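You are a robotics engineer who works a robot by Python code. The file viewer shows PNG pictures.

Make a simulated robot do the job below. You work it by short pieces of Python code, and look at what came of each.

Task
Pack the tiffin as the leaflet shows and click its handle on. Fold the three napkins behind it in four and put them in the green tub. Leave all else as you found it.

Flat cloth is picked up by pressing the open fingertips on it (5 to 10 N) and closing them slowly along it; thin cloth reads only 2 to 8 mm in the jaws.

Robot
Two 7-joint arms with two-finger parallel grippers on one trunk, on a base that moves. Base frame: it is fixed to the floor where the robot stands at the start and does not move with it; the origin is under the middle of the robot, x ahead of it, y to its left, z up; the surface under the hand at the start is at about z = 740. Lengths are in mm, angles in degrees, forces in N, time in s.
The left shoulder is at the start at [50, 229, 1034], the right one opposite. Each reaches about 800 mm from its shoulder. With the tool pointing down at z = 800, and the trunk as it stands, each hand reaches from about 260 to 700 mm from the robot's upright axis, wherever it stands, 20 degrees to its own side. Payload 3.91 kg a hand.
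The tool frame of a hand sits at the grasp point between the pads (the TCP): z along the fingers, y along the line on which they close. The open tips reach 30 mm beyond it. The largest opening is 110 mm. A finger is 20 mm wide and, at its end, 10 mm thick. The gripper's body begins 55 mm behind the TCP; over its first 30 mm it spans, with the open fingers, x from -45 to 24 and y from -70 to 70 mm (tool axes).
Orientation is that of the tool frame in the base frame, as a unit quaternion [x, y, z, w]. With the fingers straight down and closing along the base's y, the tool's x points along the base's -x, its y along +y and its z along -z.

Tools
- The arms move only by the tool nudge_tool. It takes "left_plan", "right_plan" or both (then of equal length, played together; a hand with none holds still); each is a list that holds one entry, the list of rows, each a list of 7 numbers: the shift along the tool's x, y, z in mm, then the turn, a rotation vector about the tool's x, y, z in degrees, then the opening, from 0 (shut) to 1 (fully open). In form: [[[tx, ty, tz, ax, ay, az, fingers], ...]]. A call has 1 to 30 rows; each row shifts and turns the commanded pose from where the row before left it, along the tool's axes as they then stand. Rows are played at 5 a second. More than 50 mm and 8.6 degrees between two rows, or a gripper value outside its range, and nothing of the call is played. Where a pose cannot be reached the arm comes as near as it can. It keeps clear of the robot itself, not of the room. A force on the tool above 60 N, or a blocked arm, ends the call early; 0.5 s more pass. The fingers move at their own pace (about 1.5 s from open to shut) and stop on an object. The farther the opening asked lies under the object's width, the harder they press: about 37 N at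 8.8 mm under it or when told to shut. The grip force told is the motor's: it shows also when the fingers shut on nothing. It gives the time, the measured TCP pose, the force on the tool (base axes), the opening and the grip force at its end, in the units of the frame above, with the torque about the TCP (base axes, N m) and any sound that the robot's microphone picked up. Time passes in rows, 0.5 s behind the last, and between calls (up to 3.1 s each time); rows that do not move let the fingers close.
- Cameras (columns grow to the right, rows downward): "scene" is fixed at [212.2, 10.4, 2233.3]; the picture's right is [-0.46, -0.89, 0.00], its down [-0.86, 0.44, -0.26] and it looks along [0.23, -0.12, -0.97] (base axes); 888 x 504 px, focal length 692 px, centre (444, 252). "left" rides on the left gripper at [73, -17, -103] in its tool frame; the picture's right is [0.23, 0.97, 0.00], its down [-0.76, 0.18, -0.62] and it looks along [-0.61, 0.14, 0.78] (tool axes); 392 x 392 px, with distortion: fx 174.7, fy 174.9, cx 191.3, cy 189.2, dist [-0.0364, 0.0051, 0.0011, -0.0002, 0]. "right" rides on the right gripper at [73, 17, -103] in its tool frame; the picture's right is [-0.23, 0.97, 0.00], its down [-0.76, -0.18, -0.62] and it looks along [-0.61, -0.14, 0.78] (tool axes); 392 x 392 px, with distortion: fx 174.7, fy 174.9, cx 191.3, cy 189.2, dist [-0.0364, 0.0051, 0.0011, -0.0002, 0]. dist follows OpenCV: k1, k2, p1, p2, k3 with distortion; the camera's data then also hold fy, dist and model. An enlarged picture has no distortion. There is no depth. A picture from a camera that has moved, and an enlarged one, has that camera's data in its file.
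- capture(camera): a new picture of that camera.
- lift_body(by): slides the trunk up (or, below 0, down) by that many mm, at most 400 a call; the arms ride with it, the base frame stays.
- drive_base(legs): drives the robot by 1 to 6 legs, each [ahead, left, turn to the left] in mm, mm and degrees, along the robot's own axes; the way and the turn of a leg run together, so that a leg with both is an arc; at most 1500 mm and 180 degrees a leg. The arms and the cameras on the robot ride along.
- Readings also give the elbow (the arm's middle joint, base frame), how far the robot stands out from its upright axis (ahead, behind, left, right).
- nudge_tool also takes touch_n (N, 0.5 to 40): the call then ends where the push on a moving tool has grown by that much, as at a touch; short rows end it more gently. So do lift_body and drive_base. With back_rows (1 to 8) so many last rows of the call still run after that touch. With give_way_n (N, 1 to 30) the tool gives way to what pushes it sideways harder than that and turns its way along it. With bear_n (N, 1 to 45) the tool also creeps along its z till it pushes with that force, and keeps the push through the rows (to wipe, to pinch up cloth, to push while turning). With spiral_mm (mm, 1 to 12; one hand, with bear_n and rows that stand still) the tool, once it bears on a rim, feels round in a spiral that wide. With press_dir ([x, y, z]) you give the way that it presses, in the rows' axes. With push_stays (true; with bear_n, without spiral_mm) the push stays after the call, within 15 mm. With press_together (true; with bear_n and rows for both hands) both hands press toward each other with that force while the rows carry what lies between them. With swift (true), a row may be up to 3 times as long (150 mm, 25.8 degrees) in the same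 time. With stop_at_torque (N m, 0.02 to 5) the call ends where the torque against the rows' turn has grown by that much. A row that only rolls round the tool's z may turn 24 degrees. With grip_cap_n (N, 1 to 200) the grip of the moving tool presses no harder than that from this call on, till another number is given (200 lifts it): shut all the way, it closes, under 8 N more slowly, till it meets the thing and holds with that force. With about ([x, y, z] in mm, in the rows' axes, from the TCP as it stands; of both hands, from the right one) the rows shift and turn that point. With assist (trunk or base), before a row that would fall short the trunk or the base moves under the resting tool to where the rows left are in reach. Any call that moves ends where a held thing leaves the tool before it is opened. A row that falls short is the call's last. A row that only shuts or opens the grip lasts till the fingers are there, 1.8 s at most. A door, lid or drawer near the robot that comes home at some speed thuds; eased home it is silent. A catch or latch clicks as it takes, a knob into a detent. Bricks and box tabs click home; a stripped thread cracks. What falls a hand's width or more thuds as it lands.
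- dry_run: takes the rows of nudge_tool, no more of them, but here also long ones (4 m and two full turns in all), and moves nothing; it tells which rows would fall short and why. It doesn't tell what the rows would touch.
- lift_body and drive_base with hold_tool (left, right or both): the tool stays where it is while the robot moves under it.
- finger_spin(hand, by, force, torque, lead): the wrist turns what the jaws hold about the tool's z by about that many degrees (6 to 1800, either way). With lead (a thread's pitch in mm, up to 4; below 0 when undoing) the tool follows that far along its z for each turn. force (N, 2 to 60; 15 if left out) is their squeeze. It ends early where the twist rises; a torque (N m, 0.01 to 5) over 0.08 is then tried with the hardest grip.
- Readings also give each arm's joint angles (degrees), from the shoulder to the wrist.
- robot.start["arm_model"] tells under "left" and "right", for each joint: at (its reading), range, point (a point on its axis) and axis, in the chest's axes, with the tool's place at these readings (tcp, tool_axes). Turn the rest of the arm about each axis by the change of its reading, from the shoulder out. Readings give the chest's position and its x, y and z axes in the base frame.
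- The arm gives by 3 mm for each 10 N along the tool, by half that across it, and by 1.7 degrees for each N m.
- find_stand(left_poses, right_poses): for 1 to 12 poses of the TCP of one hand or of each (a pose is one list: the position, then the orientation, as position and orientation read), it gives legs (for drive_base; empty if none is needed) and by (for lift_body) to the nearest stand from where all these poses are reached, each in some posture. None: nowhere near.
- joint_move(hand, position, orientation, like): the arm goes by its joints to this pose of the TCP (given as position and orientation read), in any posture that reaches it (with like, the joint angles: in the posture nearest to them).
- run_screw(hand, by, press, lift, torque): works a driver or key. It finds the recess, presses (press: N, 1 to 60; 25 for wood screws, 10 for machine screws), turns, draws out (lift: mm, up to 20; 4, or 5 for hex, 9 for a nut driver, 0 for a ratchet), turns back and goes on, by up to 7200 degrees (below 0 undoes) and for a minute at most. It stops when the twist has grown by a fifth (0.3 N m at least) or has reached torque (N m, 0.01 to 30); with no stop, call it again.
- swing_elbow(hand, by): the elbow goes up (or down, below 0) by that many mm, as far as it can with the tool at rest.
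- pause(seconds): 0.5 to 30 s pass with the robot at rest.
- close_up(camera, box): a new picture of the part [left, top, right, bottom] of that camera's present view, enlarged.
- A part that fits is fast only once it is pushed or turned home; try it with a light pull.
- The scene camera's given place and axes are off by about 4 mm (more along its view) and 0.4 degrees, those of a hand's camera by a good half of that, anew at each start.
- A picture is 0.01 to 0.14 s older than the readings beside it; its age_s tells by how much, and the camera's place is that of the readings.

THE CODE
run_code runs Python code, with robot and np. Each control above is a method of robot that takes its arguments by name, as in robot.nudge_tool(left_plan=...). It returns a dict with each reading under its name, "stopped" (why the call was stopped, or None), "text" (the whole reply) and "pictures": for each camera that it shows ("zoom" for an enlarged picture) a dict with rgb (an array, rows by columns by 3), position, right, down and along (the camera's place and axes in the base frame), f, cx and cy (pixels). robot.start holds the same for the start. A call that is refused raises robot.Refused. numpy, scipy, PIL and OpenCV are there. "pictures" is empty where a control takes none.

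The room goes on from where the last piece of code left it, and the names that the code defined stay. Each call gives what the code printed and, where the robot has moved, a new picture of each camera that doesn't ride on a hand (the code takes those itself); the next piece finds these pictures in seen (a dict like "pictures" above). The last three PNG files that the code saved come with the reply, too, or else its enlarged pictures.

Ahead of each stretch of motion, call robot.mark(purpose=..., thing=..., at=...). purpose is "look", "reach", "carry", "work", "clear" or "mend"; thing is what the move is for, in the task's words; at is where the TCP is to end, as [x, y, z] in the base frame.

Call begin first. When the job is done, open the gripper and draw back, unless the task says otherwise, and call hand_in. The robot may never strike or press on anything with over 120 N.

Request:
begin()

```text
The code runs in /workdir/runs/start0.
clock: 0.0
left_position: [345.9, 68.0, 921.1]
left_orientation: [0.001, 1.0, 0.0, -0.003]
left_wrist_force: [0.0, 0.0, 0.0]
left_wrist_torque: [0.0, 0.0, 0.0]
left_finger_gap: 109.9
left_gripper_force: 0.0
left_joint angles: [96.9, 29.7, -82.1, 118.5, -78.9, 97.0, -90.1]
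left_elbow: [326.9, 365.1, 1071.1]
right_position: [350.8, -224.7, 942.6]
right_orientation: [0.0, 1.0, 0.0, 0.0]
right_wrist_force: [0.0, 0.0, 0.0]
right_wrist_torque: [0.0, 0.0, 0.0]
right_finger_gap: 109.9
right_gripper_force: 0.1
right_joint angles: [106.8, 60.2, -88.5, 125.2, -73.8, 98.1, -113.8]
right_elbow: [214.0, -488.1, 1083.9]
trunk travel left (down, up): [-254.0, 249.0]
robot x, y, heading: [1.7, -1.6, -0.1]
stands out: [400.0, 300.0, 430.0, 550.0]
chest position: [-0.2, 0.1, 1034.4]
chest axes: [[1.0, 0.0, 0.0], [0.0, 1.0, 0.0], [0.0, 0.0, 1.0]]
at 0 s; pictures: scene
```

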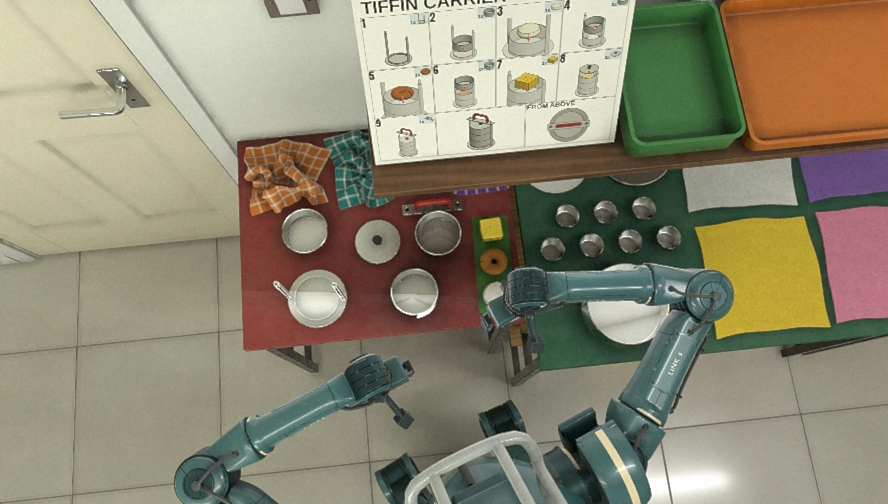

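```python
from PIL import Image
import cv2
def save(p,name):
    Image.fromarray(p['rgb']).save(name)
print(robot.start.keys())
print(robot.start['arm_model'])
r=robot.close_up(camera='scene',box=[345,0,645,170]); save(r['pictures']['zoom'],'a.png'); print(r['text'], r['pictures']['zoom']['rgb'].shape)
r=robot.close_up(camera='scene',box=[230,120,530,360]); save(r['pictures']['zoom'],'b.png')
print({k:v for k,v in r['pictures']['zoom'].items() if k!='rgb'})
print({k:v for k,v in robot.start['pictures']['scene'].items() if k!='rgb'})
```

```text
dict_keys(['stopped', 'text', 'clock', 'left_position', 'left_orientation', 'left_wrist_force', 'left_wrist_torque', 'left_finger_gap', 'left_gripper_force', 'left_joint angles', 'left_elbow', 'right_position', 'right_orientation', 'right_wrist_force', 'right_wrist_torque', 'right_finger_gap', 'right_gripper_force', 'right_joint angles', 'right_elbow', 'trunk travel left (down, up)', 'robot x, y, heading', 'stands out', 'chest position', 'chest axes', 'pictures', 'arm_model'])
{'left': {'at': [96.9, 29.68, -82.05, 118.54, -78.9, 97.02, -90.12], 'range': [[-66.0, 170.0], [-23.0, 147.0], [-147.0, 147.0], [2.0, 144.0], [-164.0, 164.0], [-115.0, 115.0], [-172.0, 172.0]], 'point': [[50.0, 164.6, 0.0], [50.0, 229.0, 0.0], [130.2, 275.1, 9.7], [326.8, 365.3, 36.3], [346.5, 270.5, 51.7], [346.8, 68.0, 76.7], [346.4, 68.0, 21.7]], 'axis': [[0.0, -1.0, 0.0], [-0.1201, 0.0, 0.9928], [-0.8625, -0.4952, -0.1044], [0.1869, -0.1201, -0.975], [-0.0011, 0.9925, -0.1225], [1.0, 0.0004, -0.0058], [0.0058, 0.0003, 1.0]], 'slides': [False, False, False, False, False, False, False], 'tcp': [345.6, 68.0, -113.3], 'tool_axes': [[-1.0, 0.0017, 0.0058], [0.0017, 1.0, -0.0003], [-0.0058, -0.0003, -1.0]]}, 'right': {'at': [106.77, 60.17, -88.5, 125.18, -73.85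, 98.14, -113.76], 'range': [[-66.0, 170.0], [-23.0, 147.0], [-147.0, 147.0], [2.0, 144.0], [-164.0, 164.0], [-115.0, 115.0], [-172.0, 172.0]], 'point': [[50.0, -164.6, 0.0], [50.0, -229.0, 0.0], [94.3, -309.7, 13.3], [214.1, -488.0, 50.0], [269.6, -409.4, 69.2], [350.8, -224.6, 98.2], [350.8, -224.5, 43.2]], 'axis': [[0.0, -1.0, 0.0], [0.2886, 0.0, -0.9575], [0.4762, -0.8675, 0.1435], [-0.3102, -0.013, 0.9506], [0.3981, 0.9063, 0.1423], [-0.9155, 0.4022, -0.0006], [0.0008, 0.0003, -1.0]], 'slides': [False, False, False, False, False, False, False], 'tcp': [350.9, -224.5, -91.8], 'tool_axes': [[-1.0, -0.0008, -0.0008], [-0.0008, 1.0, 0.0003], [0.0008, 0.0003, -1.0]]}}
2.96 times; it has an f, cx and cy of its own (504, 888, 3)
{'position': array([ 212.2,   10.4, 2233.3]), 'right': array([-0.4585, -0.8887,  0.    ]), 'down': array([-0.8579,  0.4426, -0.2611]), 'along': array([ 0.232 , -0.1197, -0.9653]), 'f': 1454.0, 'cx': 578.4, 'cy': 277.2, 'age_s': 0.129}
{'position': array([ 212.2,   10.4, 2233.3]), 'right': array([-0.4585, -0.8887,  0.    ]), 'down': array([-0.8579,  0.4426, -0.2611]), 'along': array([ 0.232 , -0.1197, -0.9653]), 'f': 692.4, 'cx': 444.0, 'cy': 252.0, 'age_s': 0.129}
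at 0 s; pictures: a.png, b.png
```

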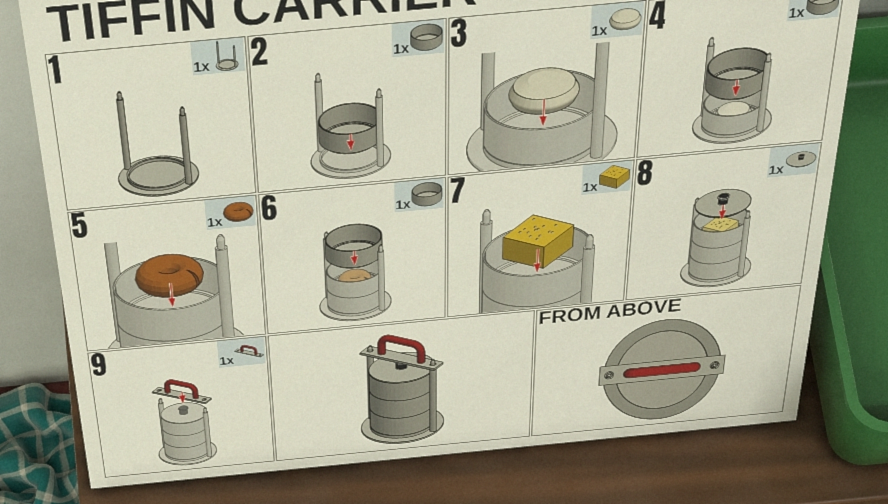

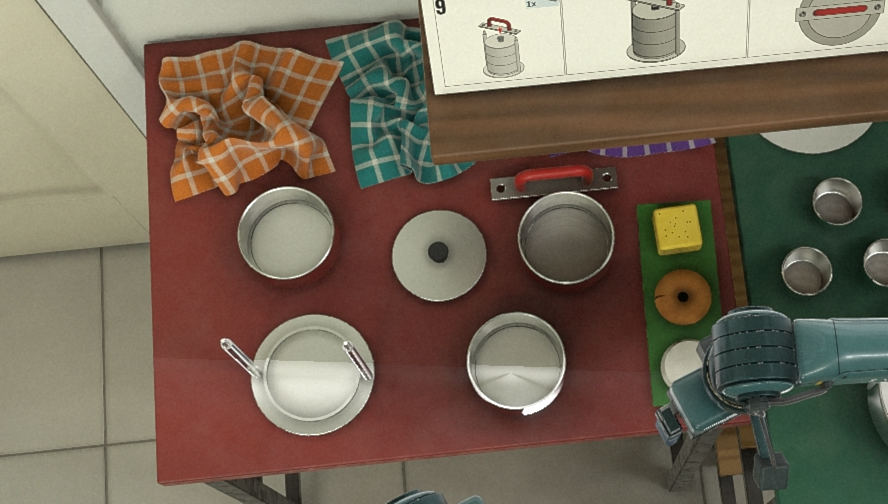

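```python
def zoom(box,name,cam='scene'):
    r=robot.close_up(camera=cam,box=box); p=r['pictures']['zoom']; save(p,name); return p
z1=zoom([355,0,505,85],'a.png')
z2=zoom([490,0,640,85],'b.png')
z3=zoom([365,85,625,170],'c.png')
```

```text
at 0 s; pictures: a.png, b.png, c.png
```

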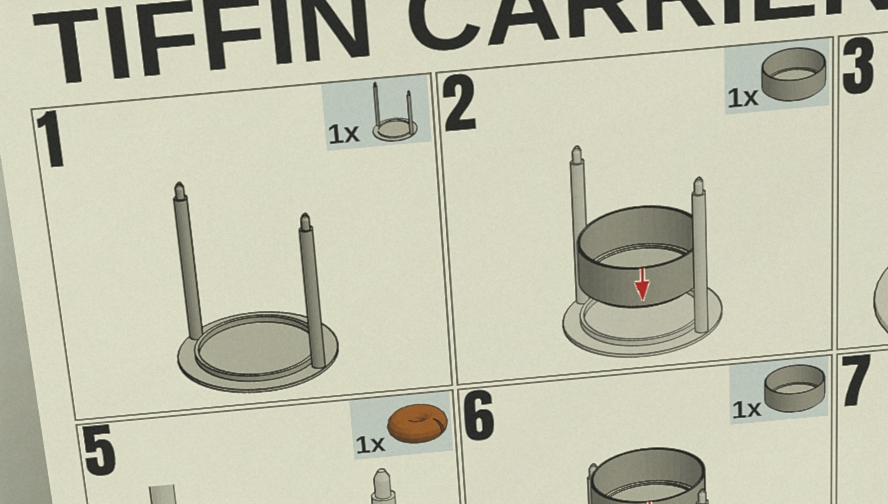

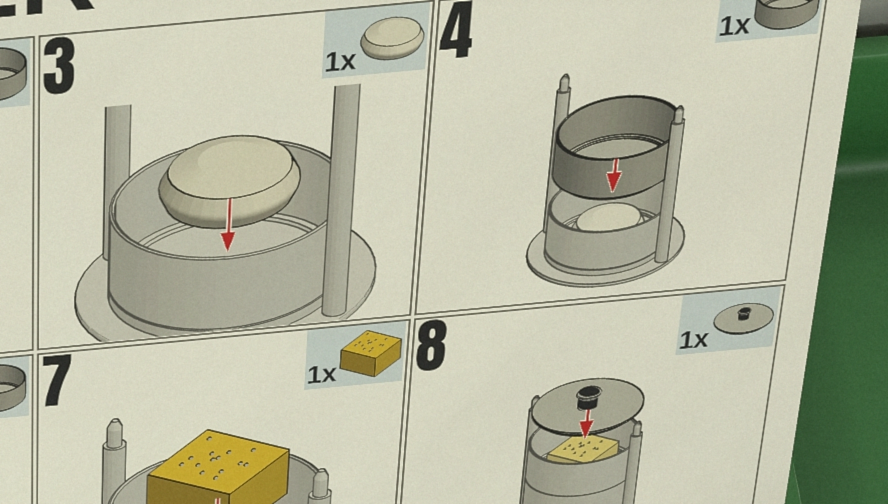

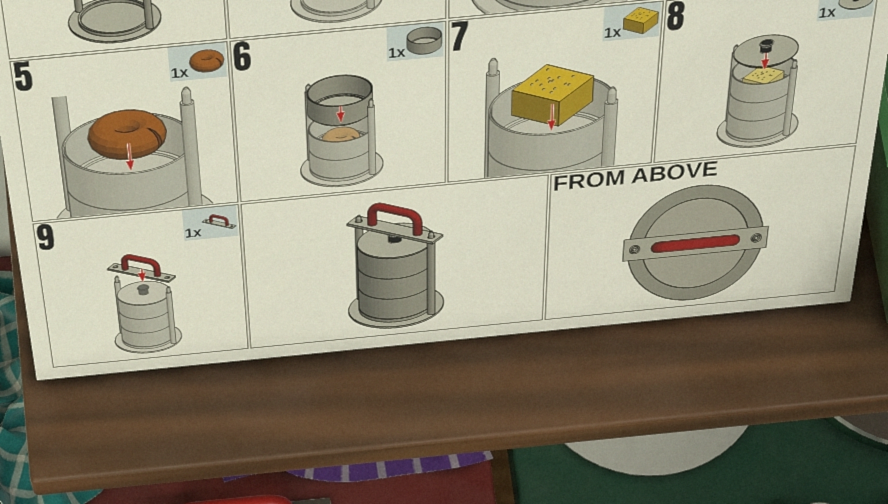

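```python
def cap(cam,name=None,scale=2):
    p=robot.capture(camera=cam)['pictures'][cam]
    if name:
        im=Image.fromarray(p['rgb']); im=im.resize((im.width*scale,im.height*scale),Image.BICUBIC); im.save(name)
    return p
pl=cap('left','a.png'); pr=cap('right','b.png')
print({k:v for k,v in pl.items() if k!='rgb'})
ps=cap('scene','c.png')
```

```text
{'position': array([ 273.5,   51.9, 1024.6]), 'right': array([-0.2261,  0.9741,  0.001 ]), 'down': array([0.7661, 0.1772, 0.6178]), 'along': array([ 0.6016,  0.1404, -0.7863]), 'f': 174.7, 'cx': 191.3, 'cy': 189.2, 'fy': 174.9, 'dist': array([-0.0364,  0.0051,  0.0011, -0.0002,  0.    ]), 'model': 'radial', 'age_s': 0.117}
at 0 s; pictures: a.png, b.png, c.png
```

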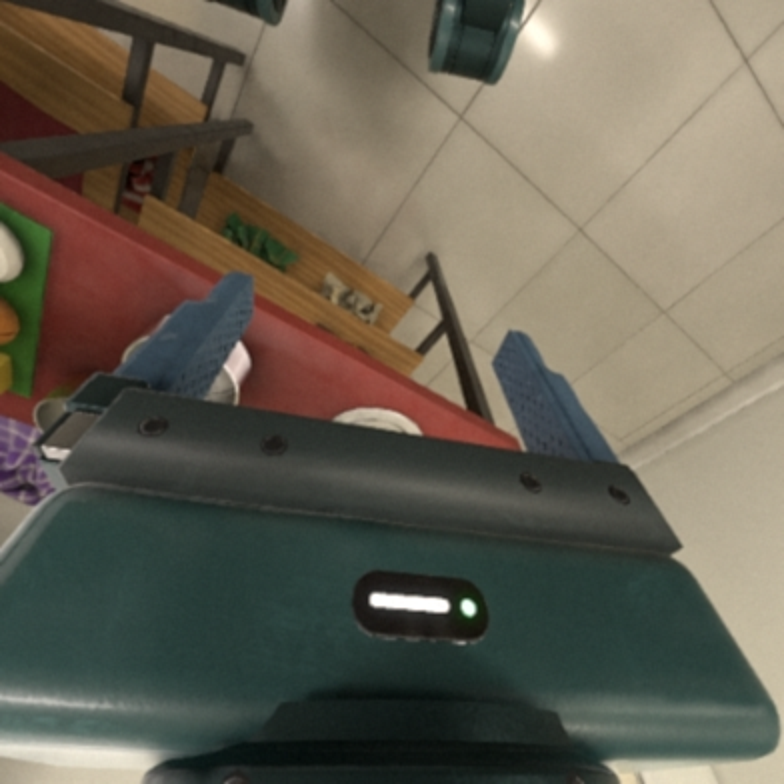

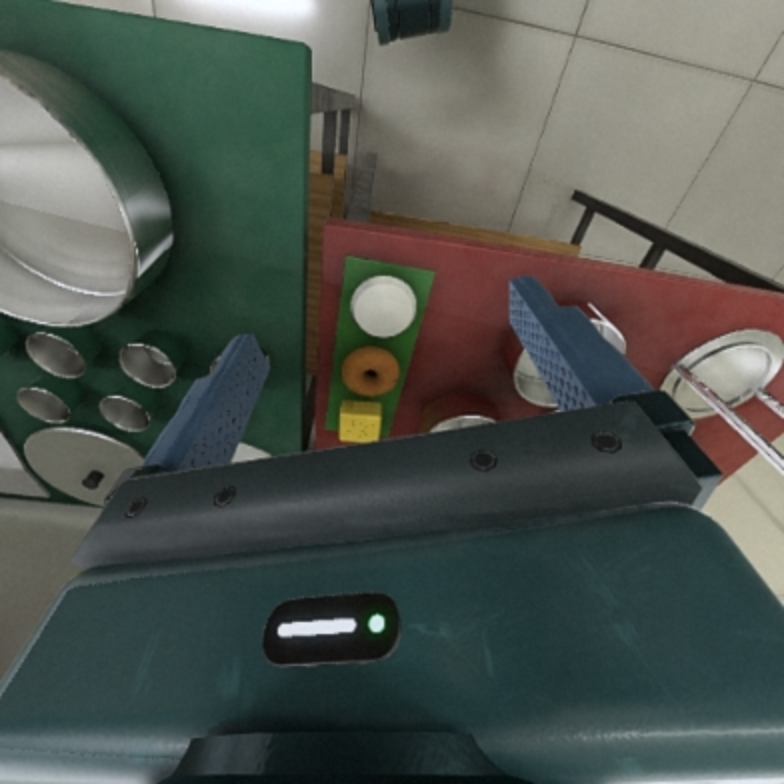

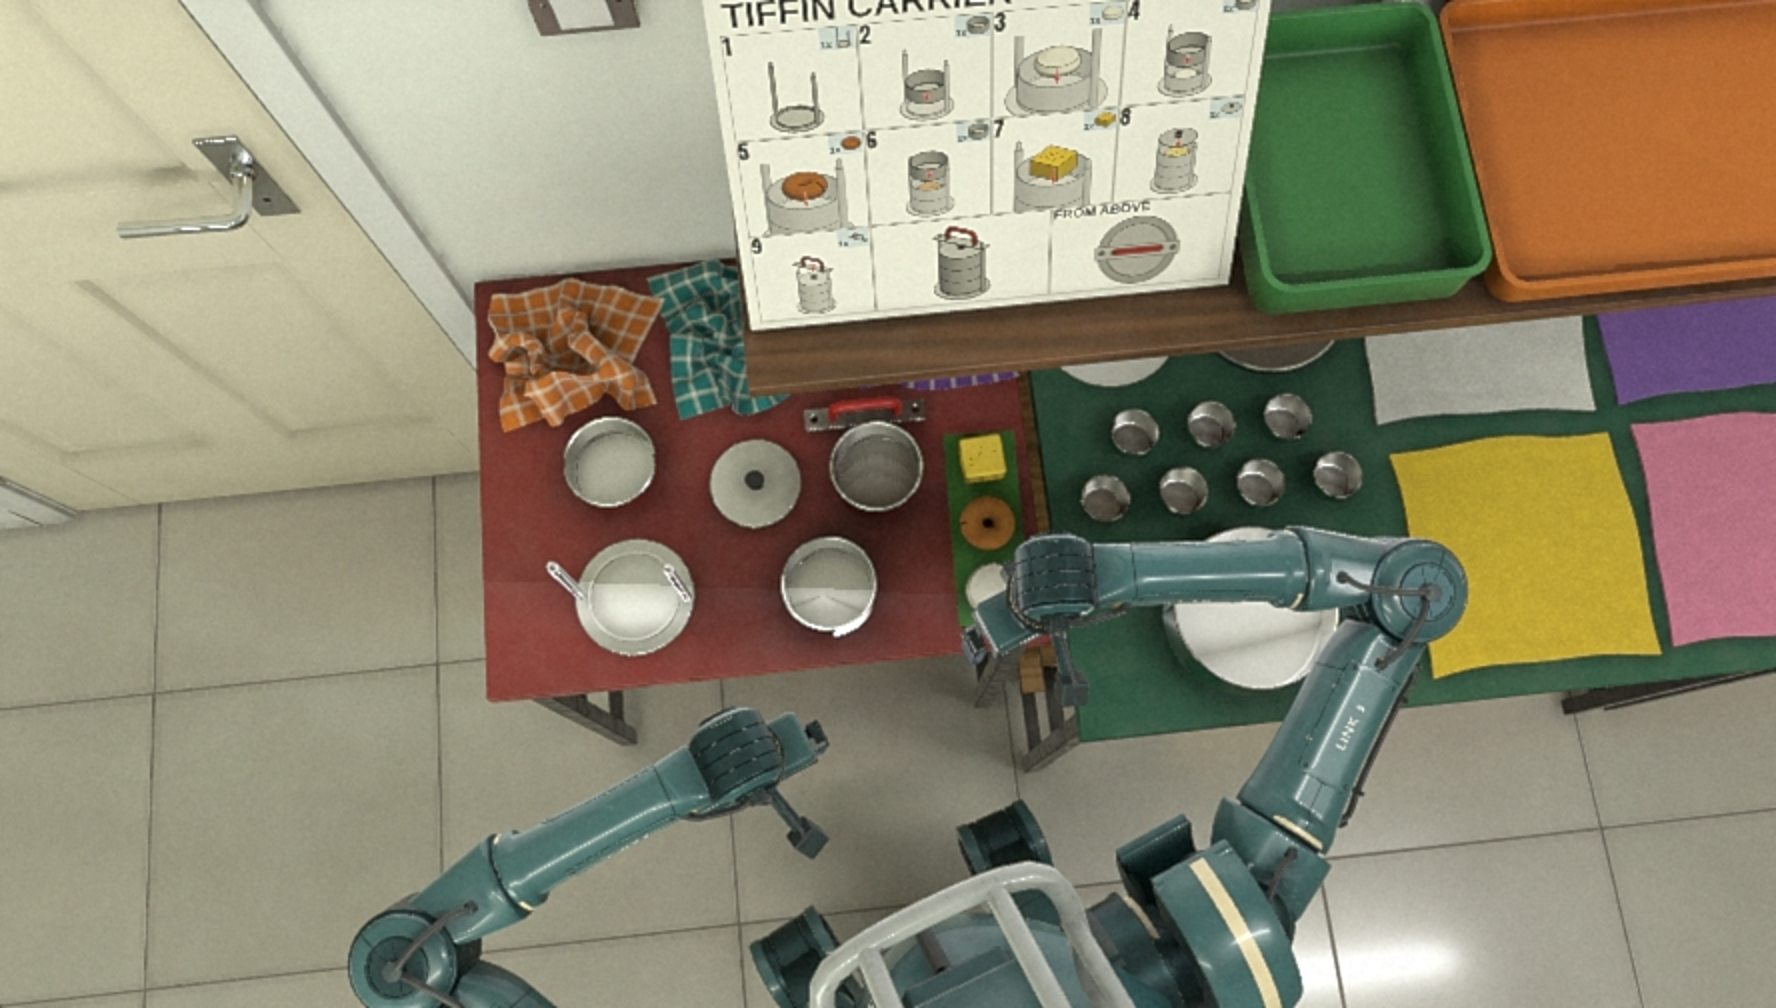

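```python
from scipy.spatial.transform import Rotation as Rot
np.set_printoptions(precision=1,suppress=True,linewidth=160)
def ray(p,u,v):
    if 'dist' in p and p.get('dist') is not None and np.any(np.array(p['dist'])!=0):
        K=np.array([[p['f'],0,p['cx']],[0,p.get('fy',p['f']),p['cy']],[0,0,1.]])
        x,y=cv2.undistortPoints(np.array([[[u,v]]],float),K,np.array(p['dist'],float))[0,0]
    else:
        x=(u-p['cx'])/p['f']; y=(v-p['cy'])/p.get('fy',p['f'])
    d=np.array(p['along'])+x*np.array(p['right'])+y*np.array(p['down'])
    return np.array(p['position'],float), d/np.linalg.norm(d)
def onz(p,u,v,z):
    o,d=ray(p,u,v); return o+d*(z-o[2])/d[2]
def proj(p,X):
    X=np.atleast_2d(np.array(X,float))-np.array(p['position'])
    x=X@np.array(p['right']); y=X@np.array(p['down']); z=X@np.array(p['along'])
    x=x/z;y=y/z
    if 'dist' in p and p.get('dist') is not None:
        k1,k2,p1,p2,k3=p['dist']; r2=x*x+y*y; s=1+k1*r2+k2*r2*r2+k3*r2**3
        x,y=x*s+2*p1*x*y+p2*(r2+2*x*x), y*s+p1*(r2+2*y*y)+2*p2*x*y
    return np.stack([p['f']*x+p['cx'],p.get('fy',p['f'])*y+p['cy']],1)
def tri(obs):
    A=np.zeros((3,3));b=np.zeros(3);rs=[]
    for p,u,v in obs:
        o,d=ray(p,u,v);M=np.eye(3)-np.outer(d,d);A+=M;b+=M@o;rs.append((o,d))
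    X=np.linalg.solve(A,b)
    return X,[round(float(np.linalg.norm(np.cross(X-o,d))),1) for o,d in rs]
for n,(u,v) in dict(tFL=(488,700),tBL=(475,283),tFR=(1040,648),frame=(635,598),gFL=(1083,741)).items():
    print(n,onz(ps,u/2,v/2,740))
zf=zoom([255,250,375,340],'a.png')
zt=zoom([345,190,485,270],'b.png')
zq=zoom([450,205,560,325],'c.png')
```

```text
tFL [574.3 307.9 740. ]
tBL [1029.7  131.2  740. ]
tFR [ 351.3 -247.2  740. ]
frame [603.4 120.8 740. ]
gFL [ 242.7 -239.6  740. ]
at 0 s; pictures: a.png, b.png, c.png
```

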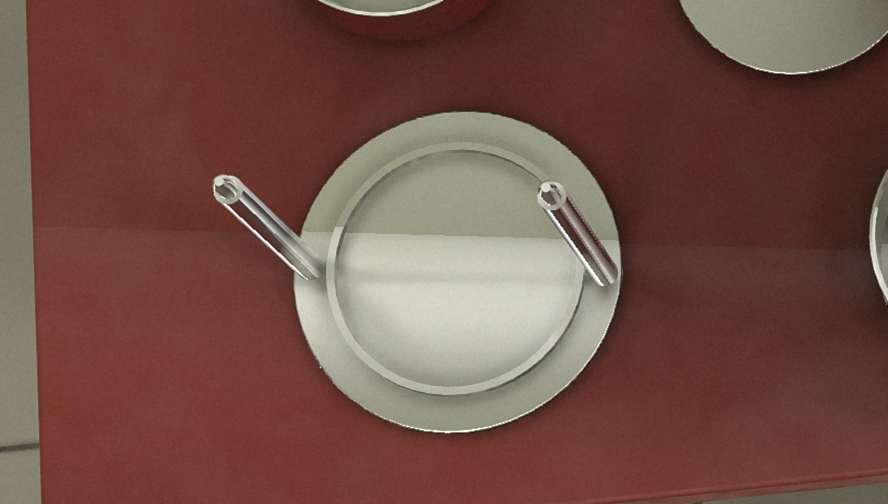

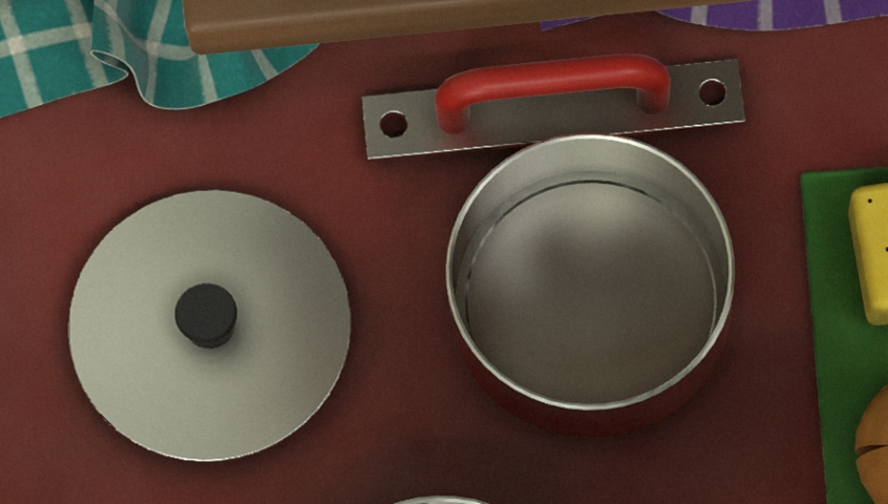

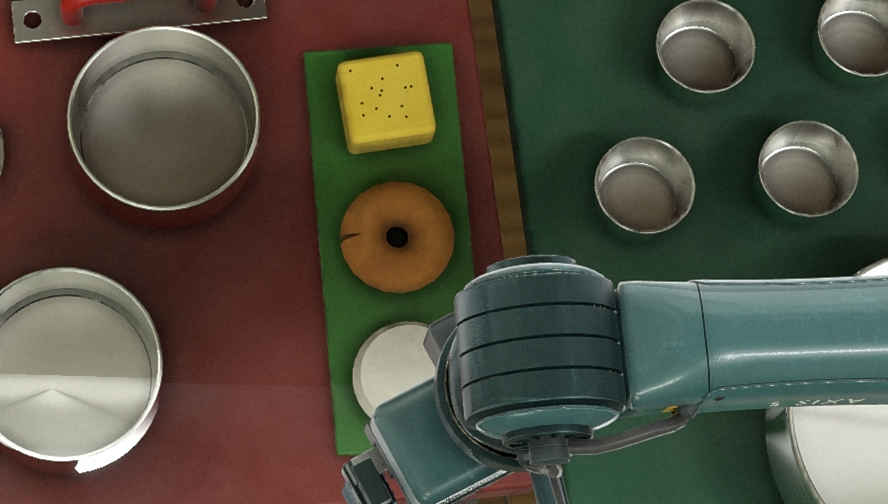

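```python
zr1=zoom([140,100,260,230],'a.png','right')
zr2=zoom([240,130,392,250],'b.png','right')
zl1=zoom([0,70,140,260],'c.png','left')
print(zr1['rgb'].shape,zr1.keys())
```

```text
(392, 392, 3) dict_keys(['position', 'right', 'down', 'along', 'f', 'cx', 'cy', 'age_s', 'rgb'])
at 0 s; pictures: a.png, b.png, c.png
```

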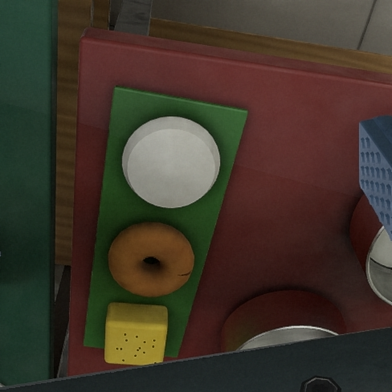

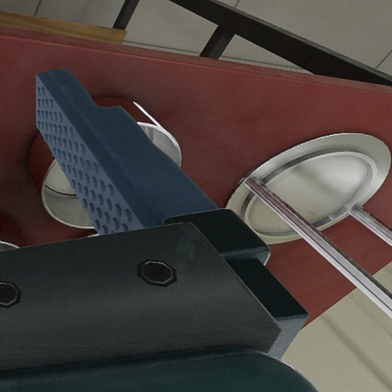

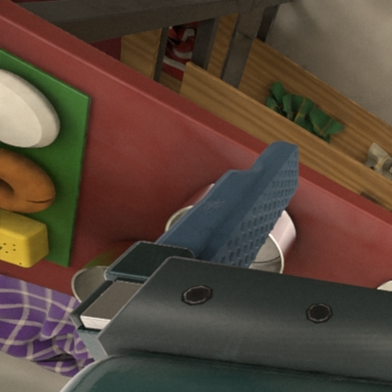

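```python
print('leaf FL',tri([(zq,337,453),(zr1,247,111),(zl1,90,97)]))
print('leaf FL s+r',tri([(zq,337,453),(zr1,247,111)]))
print('leaf FL s+l',tri([(zq,337,453),(zl1,90,97)]))
print('leaf BL',tri([(zq,304,52),(zr1,178,357),(zl1,69,266)]))
print('leaf BR',tri([(zq,452,44),(zr1,85,346)]))
print('vada hole',tri([(zq,397,237),(zr1,151,263)]))
print('dhokla top FL',tri([(zq,348,141),(zr1,167,324)]))
print('dhokla top FR',tri([(zq,435,133),(zr1,107,320)]))
print('dhokla top BL',tri([(zq,338,62),(zr1,163,365)]))
print('dhokla top BR',tri([(zq,424,54),(zr1,105,362)]))
print('idli top',tri([(zq,413,379),(zr1,172,168)]))
def circ(p,pts,z):
    P=np.array([onz(p,u,v,z)[:2] for u,v in pts]); A=np.c_[2*P,np.ones(len(P))]; s=np.linalg.lstsq(A,(P**2).sum(1),rcond=None)[0]
    c=s[:2]; R=np.sqrt(s[2]+c@c); return c,round(R,1),np.linalg.norm(P-c,axis=1)-R
```

```text
leaf FL (array([ 408.7, -186.5,  737.2]), [7.4, 3.4, 4.4])
leaf FL s+r (array([ 418.7, -186.1,  706. ]), [1.4, 1.4])
leaf FL s+l (array([ 407.8, -182.2,  744.4]), [5.4, 5.4])
leaf BL (array([ 611.9, -274.4,  737.2]), [7.1, 3.1, 4.5])
leaf BR (array([ 581.1, -346.5,  737.7]), [5.3, 5.3])
vada hole (array([ 499.6, -267.6,  746. ]), [5.3, 5.3])
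dhokla top FL (array([ 556.8, -268.8,  751.6]), [5.6, 5.6])
dhokla top FR (array([ 536.9, -310.6,  758.4]), [5.8, 5.8])
dhokla top BL (array([ 596.3, -282.5,  757.6]), [4.5, 4.5])
dhokla top BR (array([ 577. , -324.8,  763.2]), [5.3, 5.3])
idli top (array([ 429.9, -237.7,  742.6]), [3.8, 3.8])
at 0 s; pictures: none, as the robot has not moved
```

```python
def vert_h(p,base,top,z0=742):
    B=onz(p,*base,z0); o,d=ray(p,*top)
    t=((B[:2]-o[:2])@d[:2])/(d[:2]@d[:2]); T=o+d*t
    return B,T
print(vert_h(zf,(313,269),(222,181),744)); print(vert_h(zf,(606,276),(547,187),744))
print(vert_h(zf,(313,269),(228,190),744)); print(vert_h(zf,(606,276),(552,196),744))
print('base',circ(zf,[(295,285),(465,112),(621,255),(450,432),(340,390),(575,152)],744))
print('ring out',circ(zf,[(327,272),(460,142),(450,395)],750),'ring in',circ(zf,[(336,272),(460,151),(450,387),(582,268)],750))
for z in (780,785,790): print('tin',z,circ(zt,[(446,270),(592,134),(735,270),(590,410)],z))
print('tin floor',circ(zt,[(467,300),(590,181),(716,300)],745))
print('lid',circ(zt,[(69,325),(210,190),(351,318),(205,461)],746))
for z in (760,765,770): print('knob',z,circ(zt,[(175,312),(206,283),(237,312),(206,341)],z))
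for q in [(393,124),(712,92),(362,97),(367,158),(738,59),(745,121)]: print('handle',onz(zt,*q,744))
zh1=zoom([320,340,440,440],'a.png')
zh2=zoom([460,255,580,365],'b.png')
zs=zoom([235,120,395,230],'c.png')
```

```text
(array([630.3, 170. , 744. ]), array([630.6, 169.2, 898.1]))
(array([575.3,  69.4, 744. ]), array([575.5,  68.2, 900.5]))
(array([630.3, 170. , 744. ]), array([630.3, 170. , 886.4]))
(array([575.3,  69.4, 744. ]), array([575.4,  68.5, 886.9]))
base (array([603.9, 119.8]), np.float64(63.9), array([-0.2, -0.3, -0.3, -0.2,  0.4,  0.6]))
ring out (array([603.7, 119.7]), np.float64(50.1), array([-0.,  0., -0.])) ring in (array([602.9, 118.7]), np.float64(47.3), array([ 0.6, -0.5, -0.6,  0.5]))
tin 780 (array([ 605.6, -178.4]), np.float64(50.2), array([ 0.1, -0.1,  0.1, -0.1]))
tin 785 (array([ 604.3, -177.8]), np.float64(50.0), array([ 0.1, -0.1,  0.1, -0.1]))
tin 790 (array([ 602.9, -177.1]), np.float64(49.8), array([ 0.1, -0.1,  0.1, -0.1]))
tin floor (array([ 605.4, -178.4]), np.float64(44.3), array([ 0., -0., -0.]))
lid (array([659.1, -53.9]), np.float64(50.0), array([ 0., -0.,  0., -0.]))
knob 760 (array([659.6, -54. ]), np.float64(10.8), array([ 0.1, -0.1,  0.1, -0.1]))
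knob 765 (array([658.1, -53.7]), np.float64(10.7), array([ 0.1, -0.1,  0.1, -0.1]))
knob 770 (array([656.5, -53.5]), np.float64(10.7), array([ 0.1, -0.1,  0.1, -0.1]))
handle [ 697.  -145.1  744. ]
handle [ 655.1 -252.7  744. ]
handle [ 711.2 -139.8  744. ]
handle [ 689.7 -131.1  744. ]
handle [ 662.  -266.9  744. ]
handle [ 639.9 -258.2  744. ]
at 0 s; pictures: a.png, b.png, c.png
```

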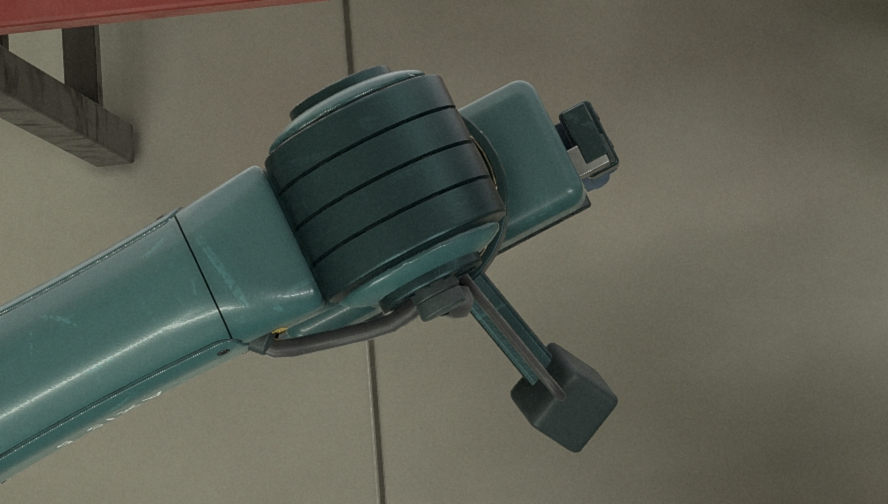

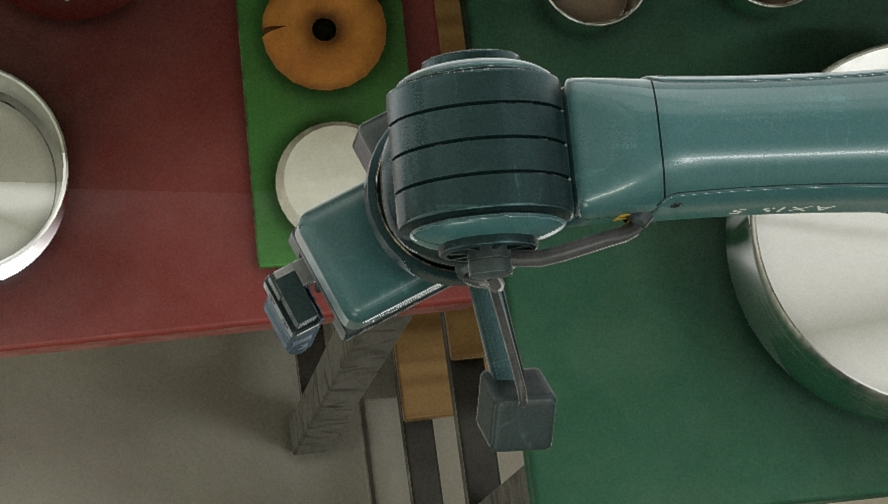

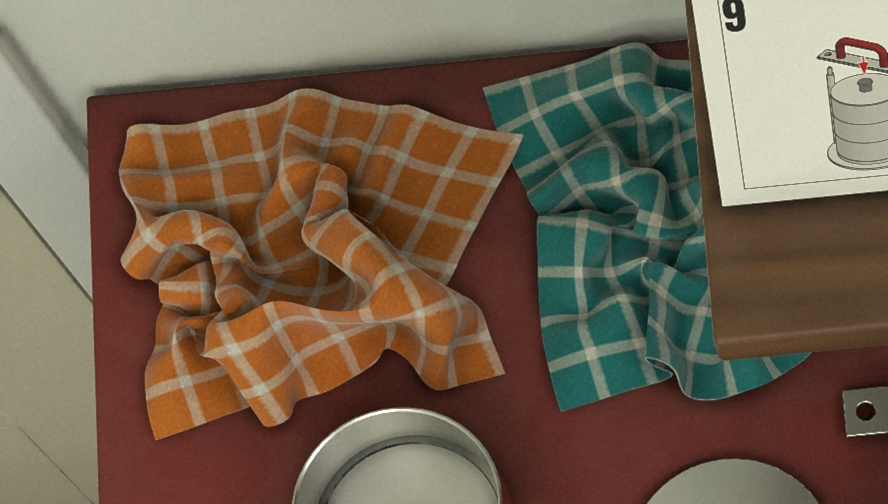

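```python
zb=zoom([590,0,790,180],'a.png')
zw=zoom([200,0,420,200],'b.png')
zw2=zoom([360,380,640,504],'c.png')
U=np.array([0.928,-0.373,0]);U/=np.linalg.norm(U);V=np.array([-U[1],U[0],0])
def uv(X): X=np.array(X,float); return np.array([X@U,X@V,X[2]])
for q in [(0,255),(110,245),(220,238),(238,236)]: print('door foot',uv(onz(ps,*q,0)))
for z in (1000,1100,1200,1300): print(z,uv(onz(ps,375,194,z)),uv(onz(ps,700,168,z)),uv(onz(ps,665,3,z)))
for q in [(500,402),(512,403),(380,468),(403,455)]: print('wheel',onz(ps,*q,120))
```

```text
door foot [ 923.3 1508.3    0. ]
door foot [ 923.7 1143.9    0. ]
door foot [913.6 776.7   0. ]
door foot [914.9 716.4   0. ]
1000 [ 650.3  176.5 1000. ] [ 644.5 -444.4 1000. ] [1007.6 -441.9 1000. ]
1100 [ 613.2  169.4 1100. ] [ 607.9 -401.2 1100. ] [ 941.5 -398.8 1100. ]
1200 [ 576.1  162.2 1200. ] [ 571.2 -357.9 1200. ] [ 875.5 -355.8 1200. ]
1300 [ 539.   155.1 1300. ] [ 534.6 -314.7 1300. ] [ 809.4 -312.8 1300. ]
wheel [ 230.9 -187.5  120. ]
wheel [ 211.9 -217.9  120. ]
wheel [225.8 213.3 120. ]
wheel [227.7 137.6 120. ]
at 0 s; pictures: a.png, b.png, c.png
```

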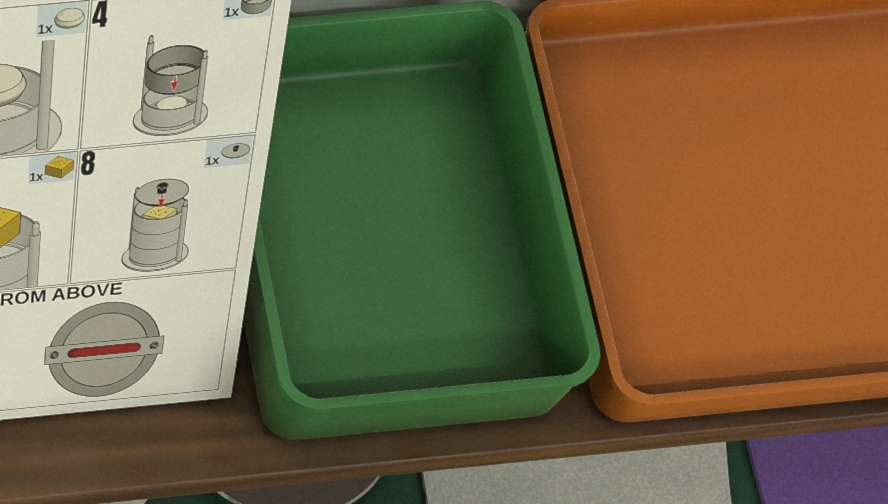

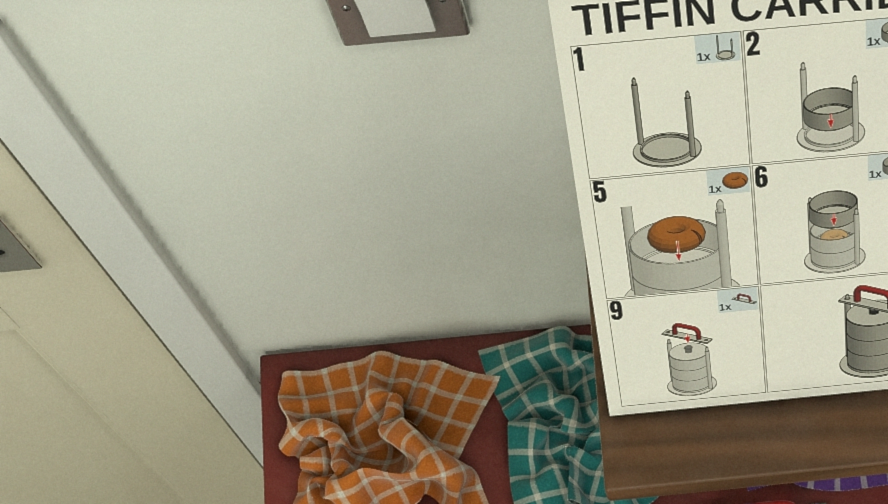

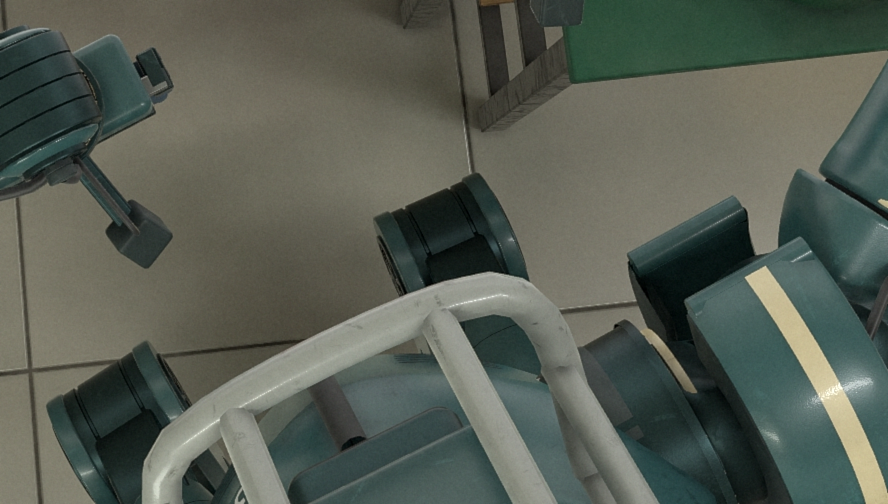

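```python
S=dict(robot.start)
def pose(h,r=None):
    r=r or S
    return np.array(r[h+'_position'],float), Rot.from_quat(r[h+'_orientation']).as_matrix()
P,Rm=pose('right')
for zt_ in (-70,-100):
    print(zt_,[ (Rm.T@(onz(zh2,u,v,P[2]-zt_)-P))[:2] for u,v in [(354,145),(360,125),(386,112),(368,170)]])
print('body',[ (Rm.T@(onz(zh2,u,v,P[2]+100)-P))[:2] for u,v in [(298,220),(345,335),(362,185),(440,288)]])
print('cam',[ (Rm.T@(onz(zh2,u,v,P[2]+115)-P))[:2] for u,v in [(478,375),(545,370),(555,445),(490,450)]])
print('flange',[ (Rm.T@(onz(zh2,u,v,P[2]+120)-P))[:2] for u,v in [(366,190),(400,258),(440,282)]])
z=zoom([490,262,560,312],'a.png')
def draw(p,name,polys,scale=1,col=(255,0,0)):
    im=np.ascontiguousarray(p['rgb']).copy()
    if scale!=1: im=cv2.resize(im,None,fx=scale,fy=scale,interpolation=cv2.INTER_CUBIC)
    for k,X in enumerate(polys):
        q=(proj(p,X)+0.5)*scale-0.5
        if len(q)==1: cv2.circle(im,tuple(np.round(q[0]).astype(int)),3,col,1)
        else: cv2.polylines(im,[np.round(q*16).astype(np.int32)],False,col,1,cv2.LINE_AA,4)
    Image.fromarray(im).save(name)
def box(P,R,x,y,z): return [P+R@np.array(c) for c in [(x[0],y[0],z),(x[1],y[0],z),(x[1],y[1],z),(x[0],y[1],z),(x[0],y[0],z)]]
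draw(zh2,'b.png',[box(P,Rm,(-45,24),(-70,70),-55),box(P,Rm,(-45,24),(-70,70),-85),box(P,Rm,(-10,10),(55,65),30),[P+Rm@np.array([73,17,-103])],[P+Rm@np.array([0,0,-190])]])
P,Rm=pose('left')
draw(zh1,'c.png',[box(P,Rm,(-45,24),(-70,70),-55),box(P,Rm,(-45,24),(-70,70),-85),box(P,Rm,(-10,10),(-55,-65),30),[P+Rm@np.array([73,-17,-103])],[P+Rm@np.array([0,0,-190])]])
```

```text
-70 [array([-50.8,  23.1]), array([-56.8,  17.2]), array([-56.7,   5.6]), array([-39.4,  23. ])]
-100 [array([-46.1,  28.3]), array([-51.9,  22.5]), array([-51.9,  11.2]), array([-35. ,  28.2])]
body [array([-30.2,  61.3]), array([16.8, 66.4]), array([-31. ,  33.1]), array([17.5, 25.8])]
cam [array([54.1, 31.7]), array([63.9,  8.7]), array([89.9, 19. ]), array([80.5, 41.3])]
flange [array([-25.7,  36.1]), array([ 2.8, 37.1]), array([17.6, 28.2])]
at 0 s; pictures: a.png, b.png, c.png
```

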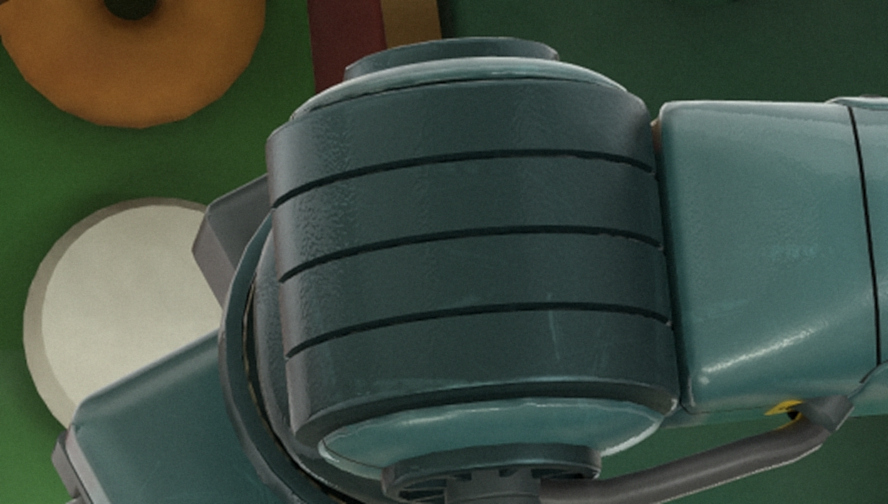

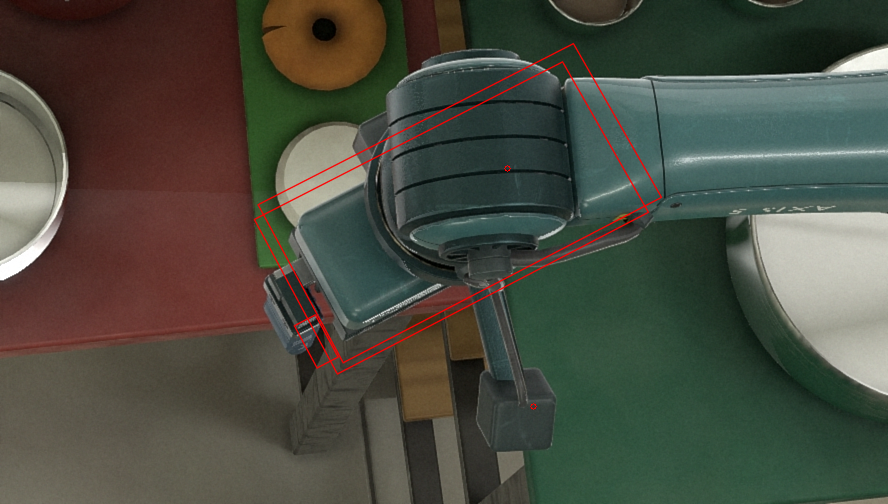

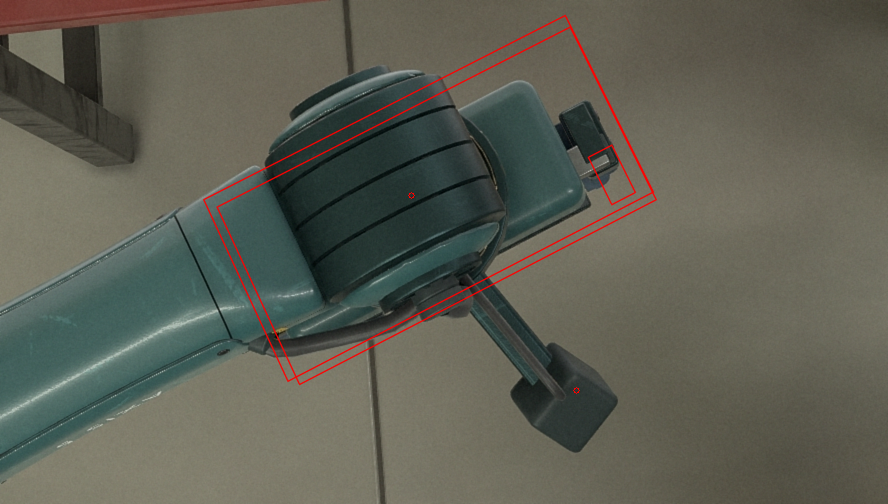

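```python
def upd(r,show=True):
    global S
    for k,v in r.items():
        if k not in('pictures','text'): S[k]=v
    if show:
        print('stopped:',r.get('stopped'),'| t',r.get('clock'))
        for h in('left','right'):
            if h+'_position' in r:
                print(h,np.array(r[h+'_position']),'uv',uv(r[h+'_position']),'F',r[h+'_wrist_force'],'gap',r[h+'_finger_gap'],'gf',r[h+'_gripper_force'],'elb',uv(r[h+'_elbow']))
        ex=[l for l in r['text'].split('\n') if not l.startswith(('left_','right_','clock','trunk','robot x','stands','chest'))]
        print(' '.join(ex))
    return r
def W(u,v,z): return U*u+V*v+np.array([0,0,z],float)
robot.mark(purpose='reach',thing='first tin',at=W(480,-15,1092).tolist())
r=upd(robot.lift_body(by=150))
r=upd(robot.drive_base(legs=[[167,184,-21.8]]))
print(r['text'])
pl=cap('left','a.png'); pr=cap('right','b.png')
```

```text
stopped: None | t 2.4
left [ 345.7   67.7 1070.2] uv [ 295.5  191.7 1070.2] F [-0.3, 0.0, 0.0] gap 109.9 gf 0.0 elb [ 167.3  460.7 1220.1]
right [ 351.  -224.4 1091.7] uv [ 409.4  -77.3 1091.7] F [-0.2, 0.2, 0.1] gap 109.9 gf 0.1 elb [ 380.4 -372.9 1234.2]

stopped: None | t 4.7
left [ 542.7   82.2 1071.2] uv [ 472.9  278.7 1071.2] F [0.0, -0.2, 0.1] gap 109.9 gf 0.1 elb [ 453.7  576.7 1220.1]
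right [ 439.5 -191.6 1092.4] uv [ 479.2  -13.9 1092.4] F [0.1, -0.3, -0.1] gap 109.9 gf 0.1 elb [ 344.1 -276.5 1234.2]

clock: 4.7
left_position: [542.7, 82.2, 1071.2]
left_orientation: [0.189, 0.982, 0.0, -0.003]
left_wrist_force: [0.0, -0.2, 0.1]
left_wrist_torque: [0.03, 0.02, 0.0]
left_finger_gap: 109.9
left_gripper_force: 0.1
left_joint angles: [96.8, 29.7, -82.0, 118.5, -79.0, 97.0, -90.1]
left_elbow: [636.0, 365.9, 1220.1]
right_position: [439.5, -191.6, 1092.4]
right_orientation: [0.188, 0.982, 0.001, 0.001]
right_wrist_force: [0.1, -0.3, -0.1]
right_wrist_torque: [0.04, 0.03, 0.0]
right_finger_gap: 109.9
right_gripper_force: 0.1
right_joint angles: [106.6, 60.2, -88.4, 125.2, -74.0, 98.1, -113.8]
right_elbow: [216.2, -384.9, 1234.2]
trunk travel left (down, up): [-405.0, 98.0]
robot x, y, heading: [198.3, 147.6, -21.6]
stands out: [400.0, 300.0, 420.0, 550.0]
chest position: [196.5, 146.8, 1184.8]
chest axes: [[0.929, -0.37, 0.0006], [0.37, 0.929, 0.0006], [-0.0008, -0.0003, 1.0]]
at 5 s; pictures: scene, a.png, b.png
```

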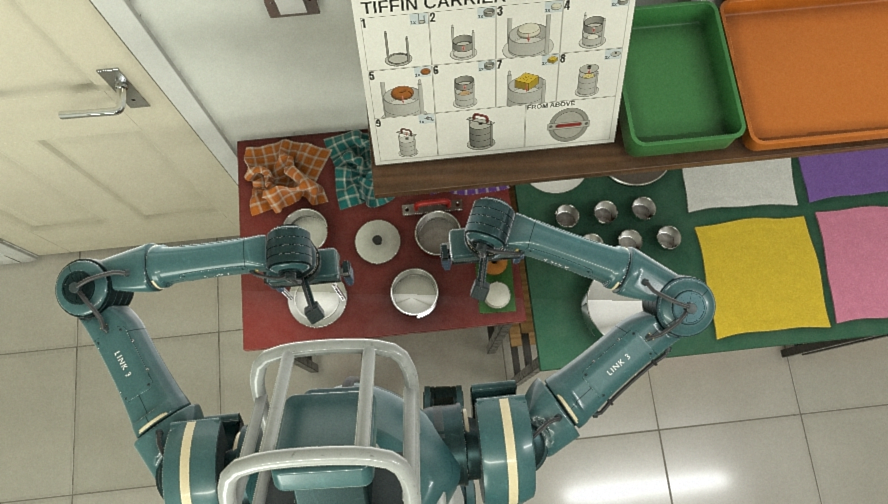

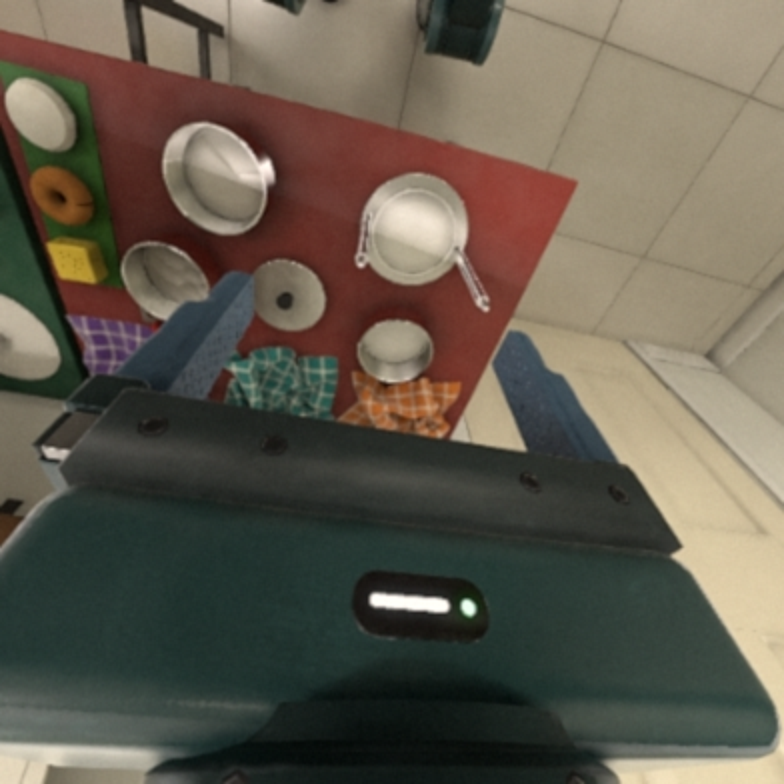

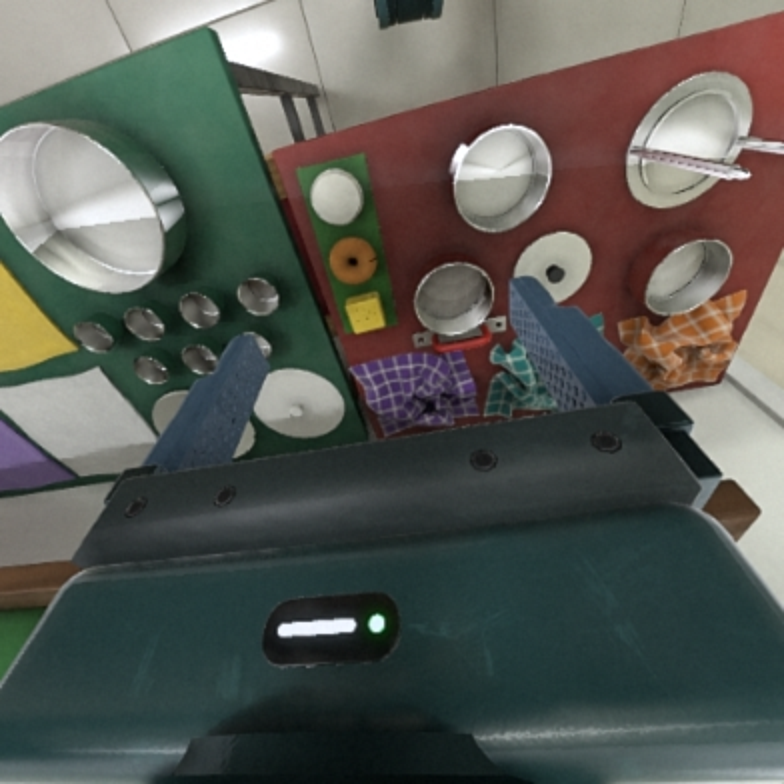

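```python
pl1,pr1=pl,pr
za=zoom([335,220,392,290],'a.png','right')
zb_=zoom([0,260,70,345],'b.png','right')
zc=zoom([355,165,415,205],'c.png')
```

```text
at 5 s; pictures: a.png, b.png, c.png
```

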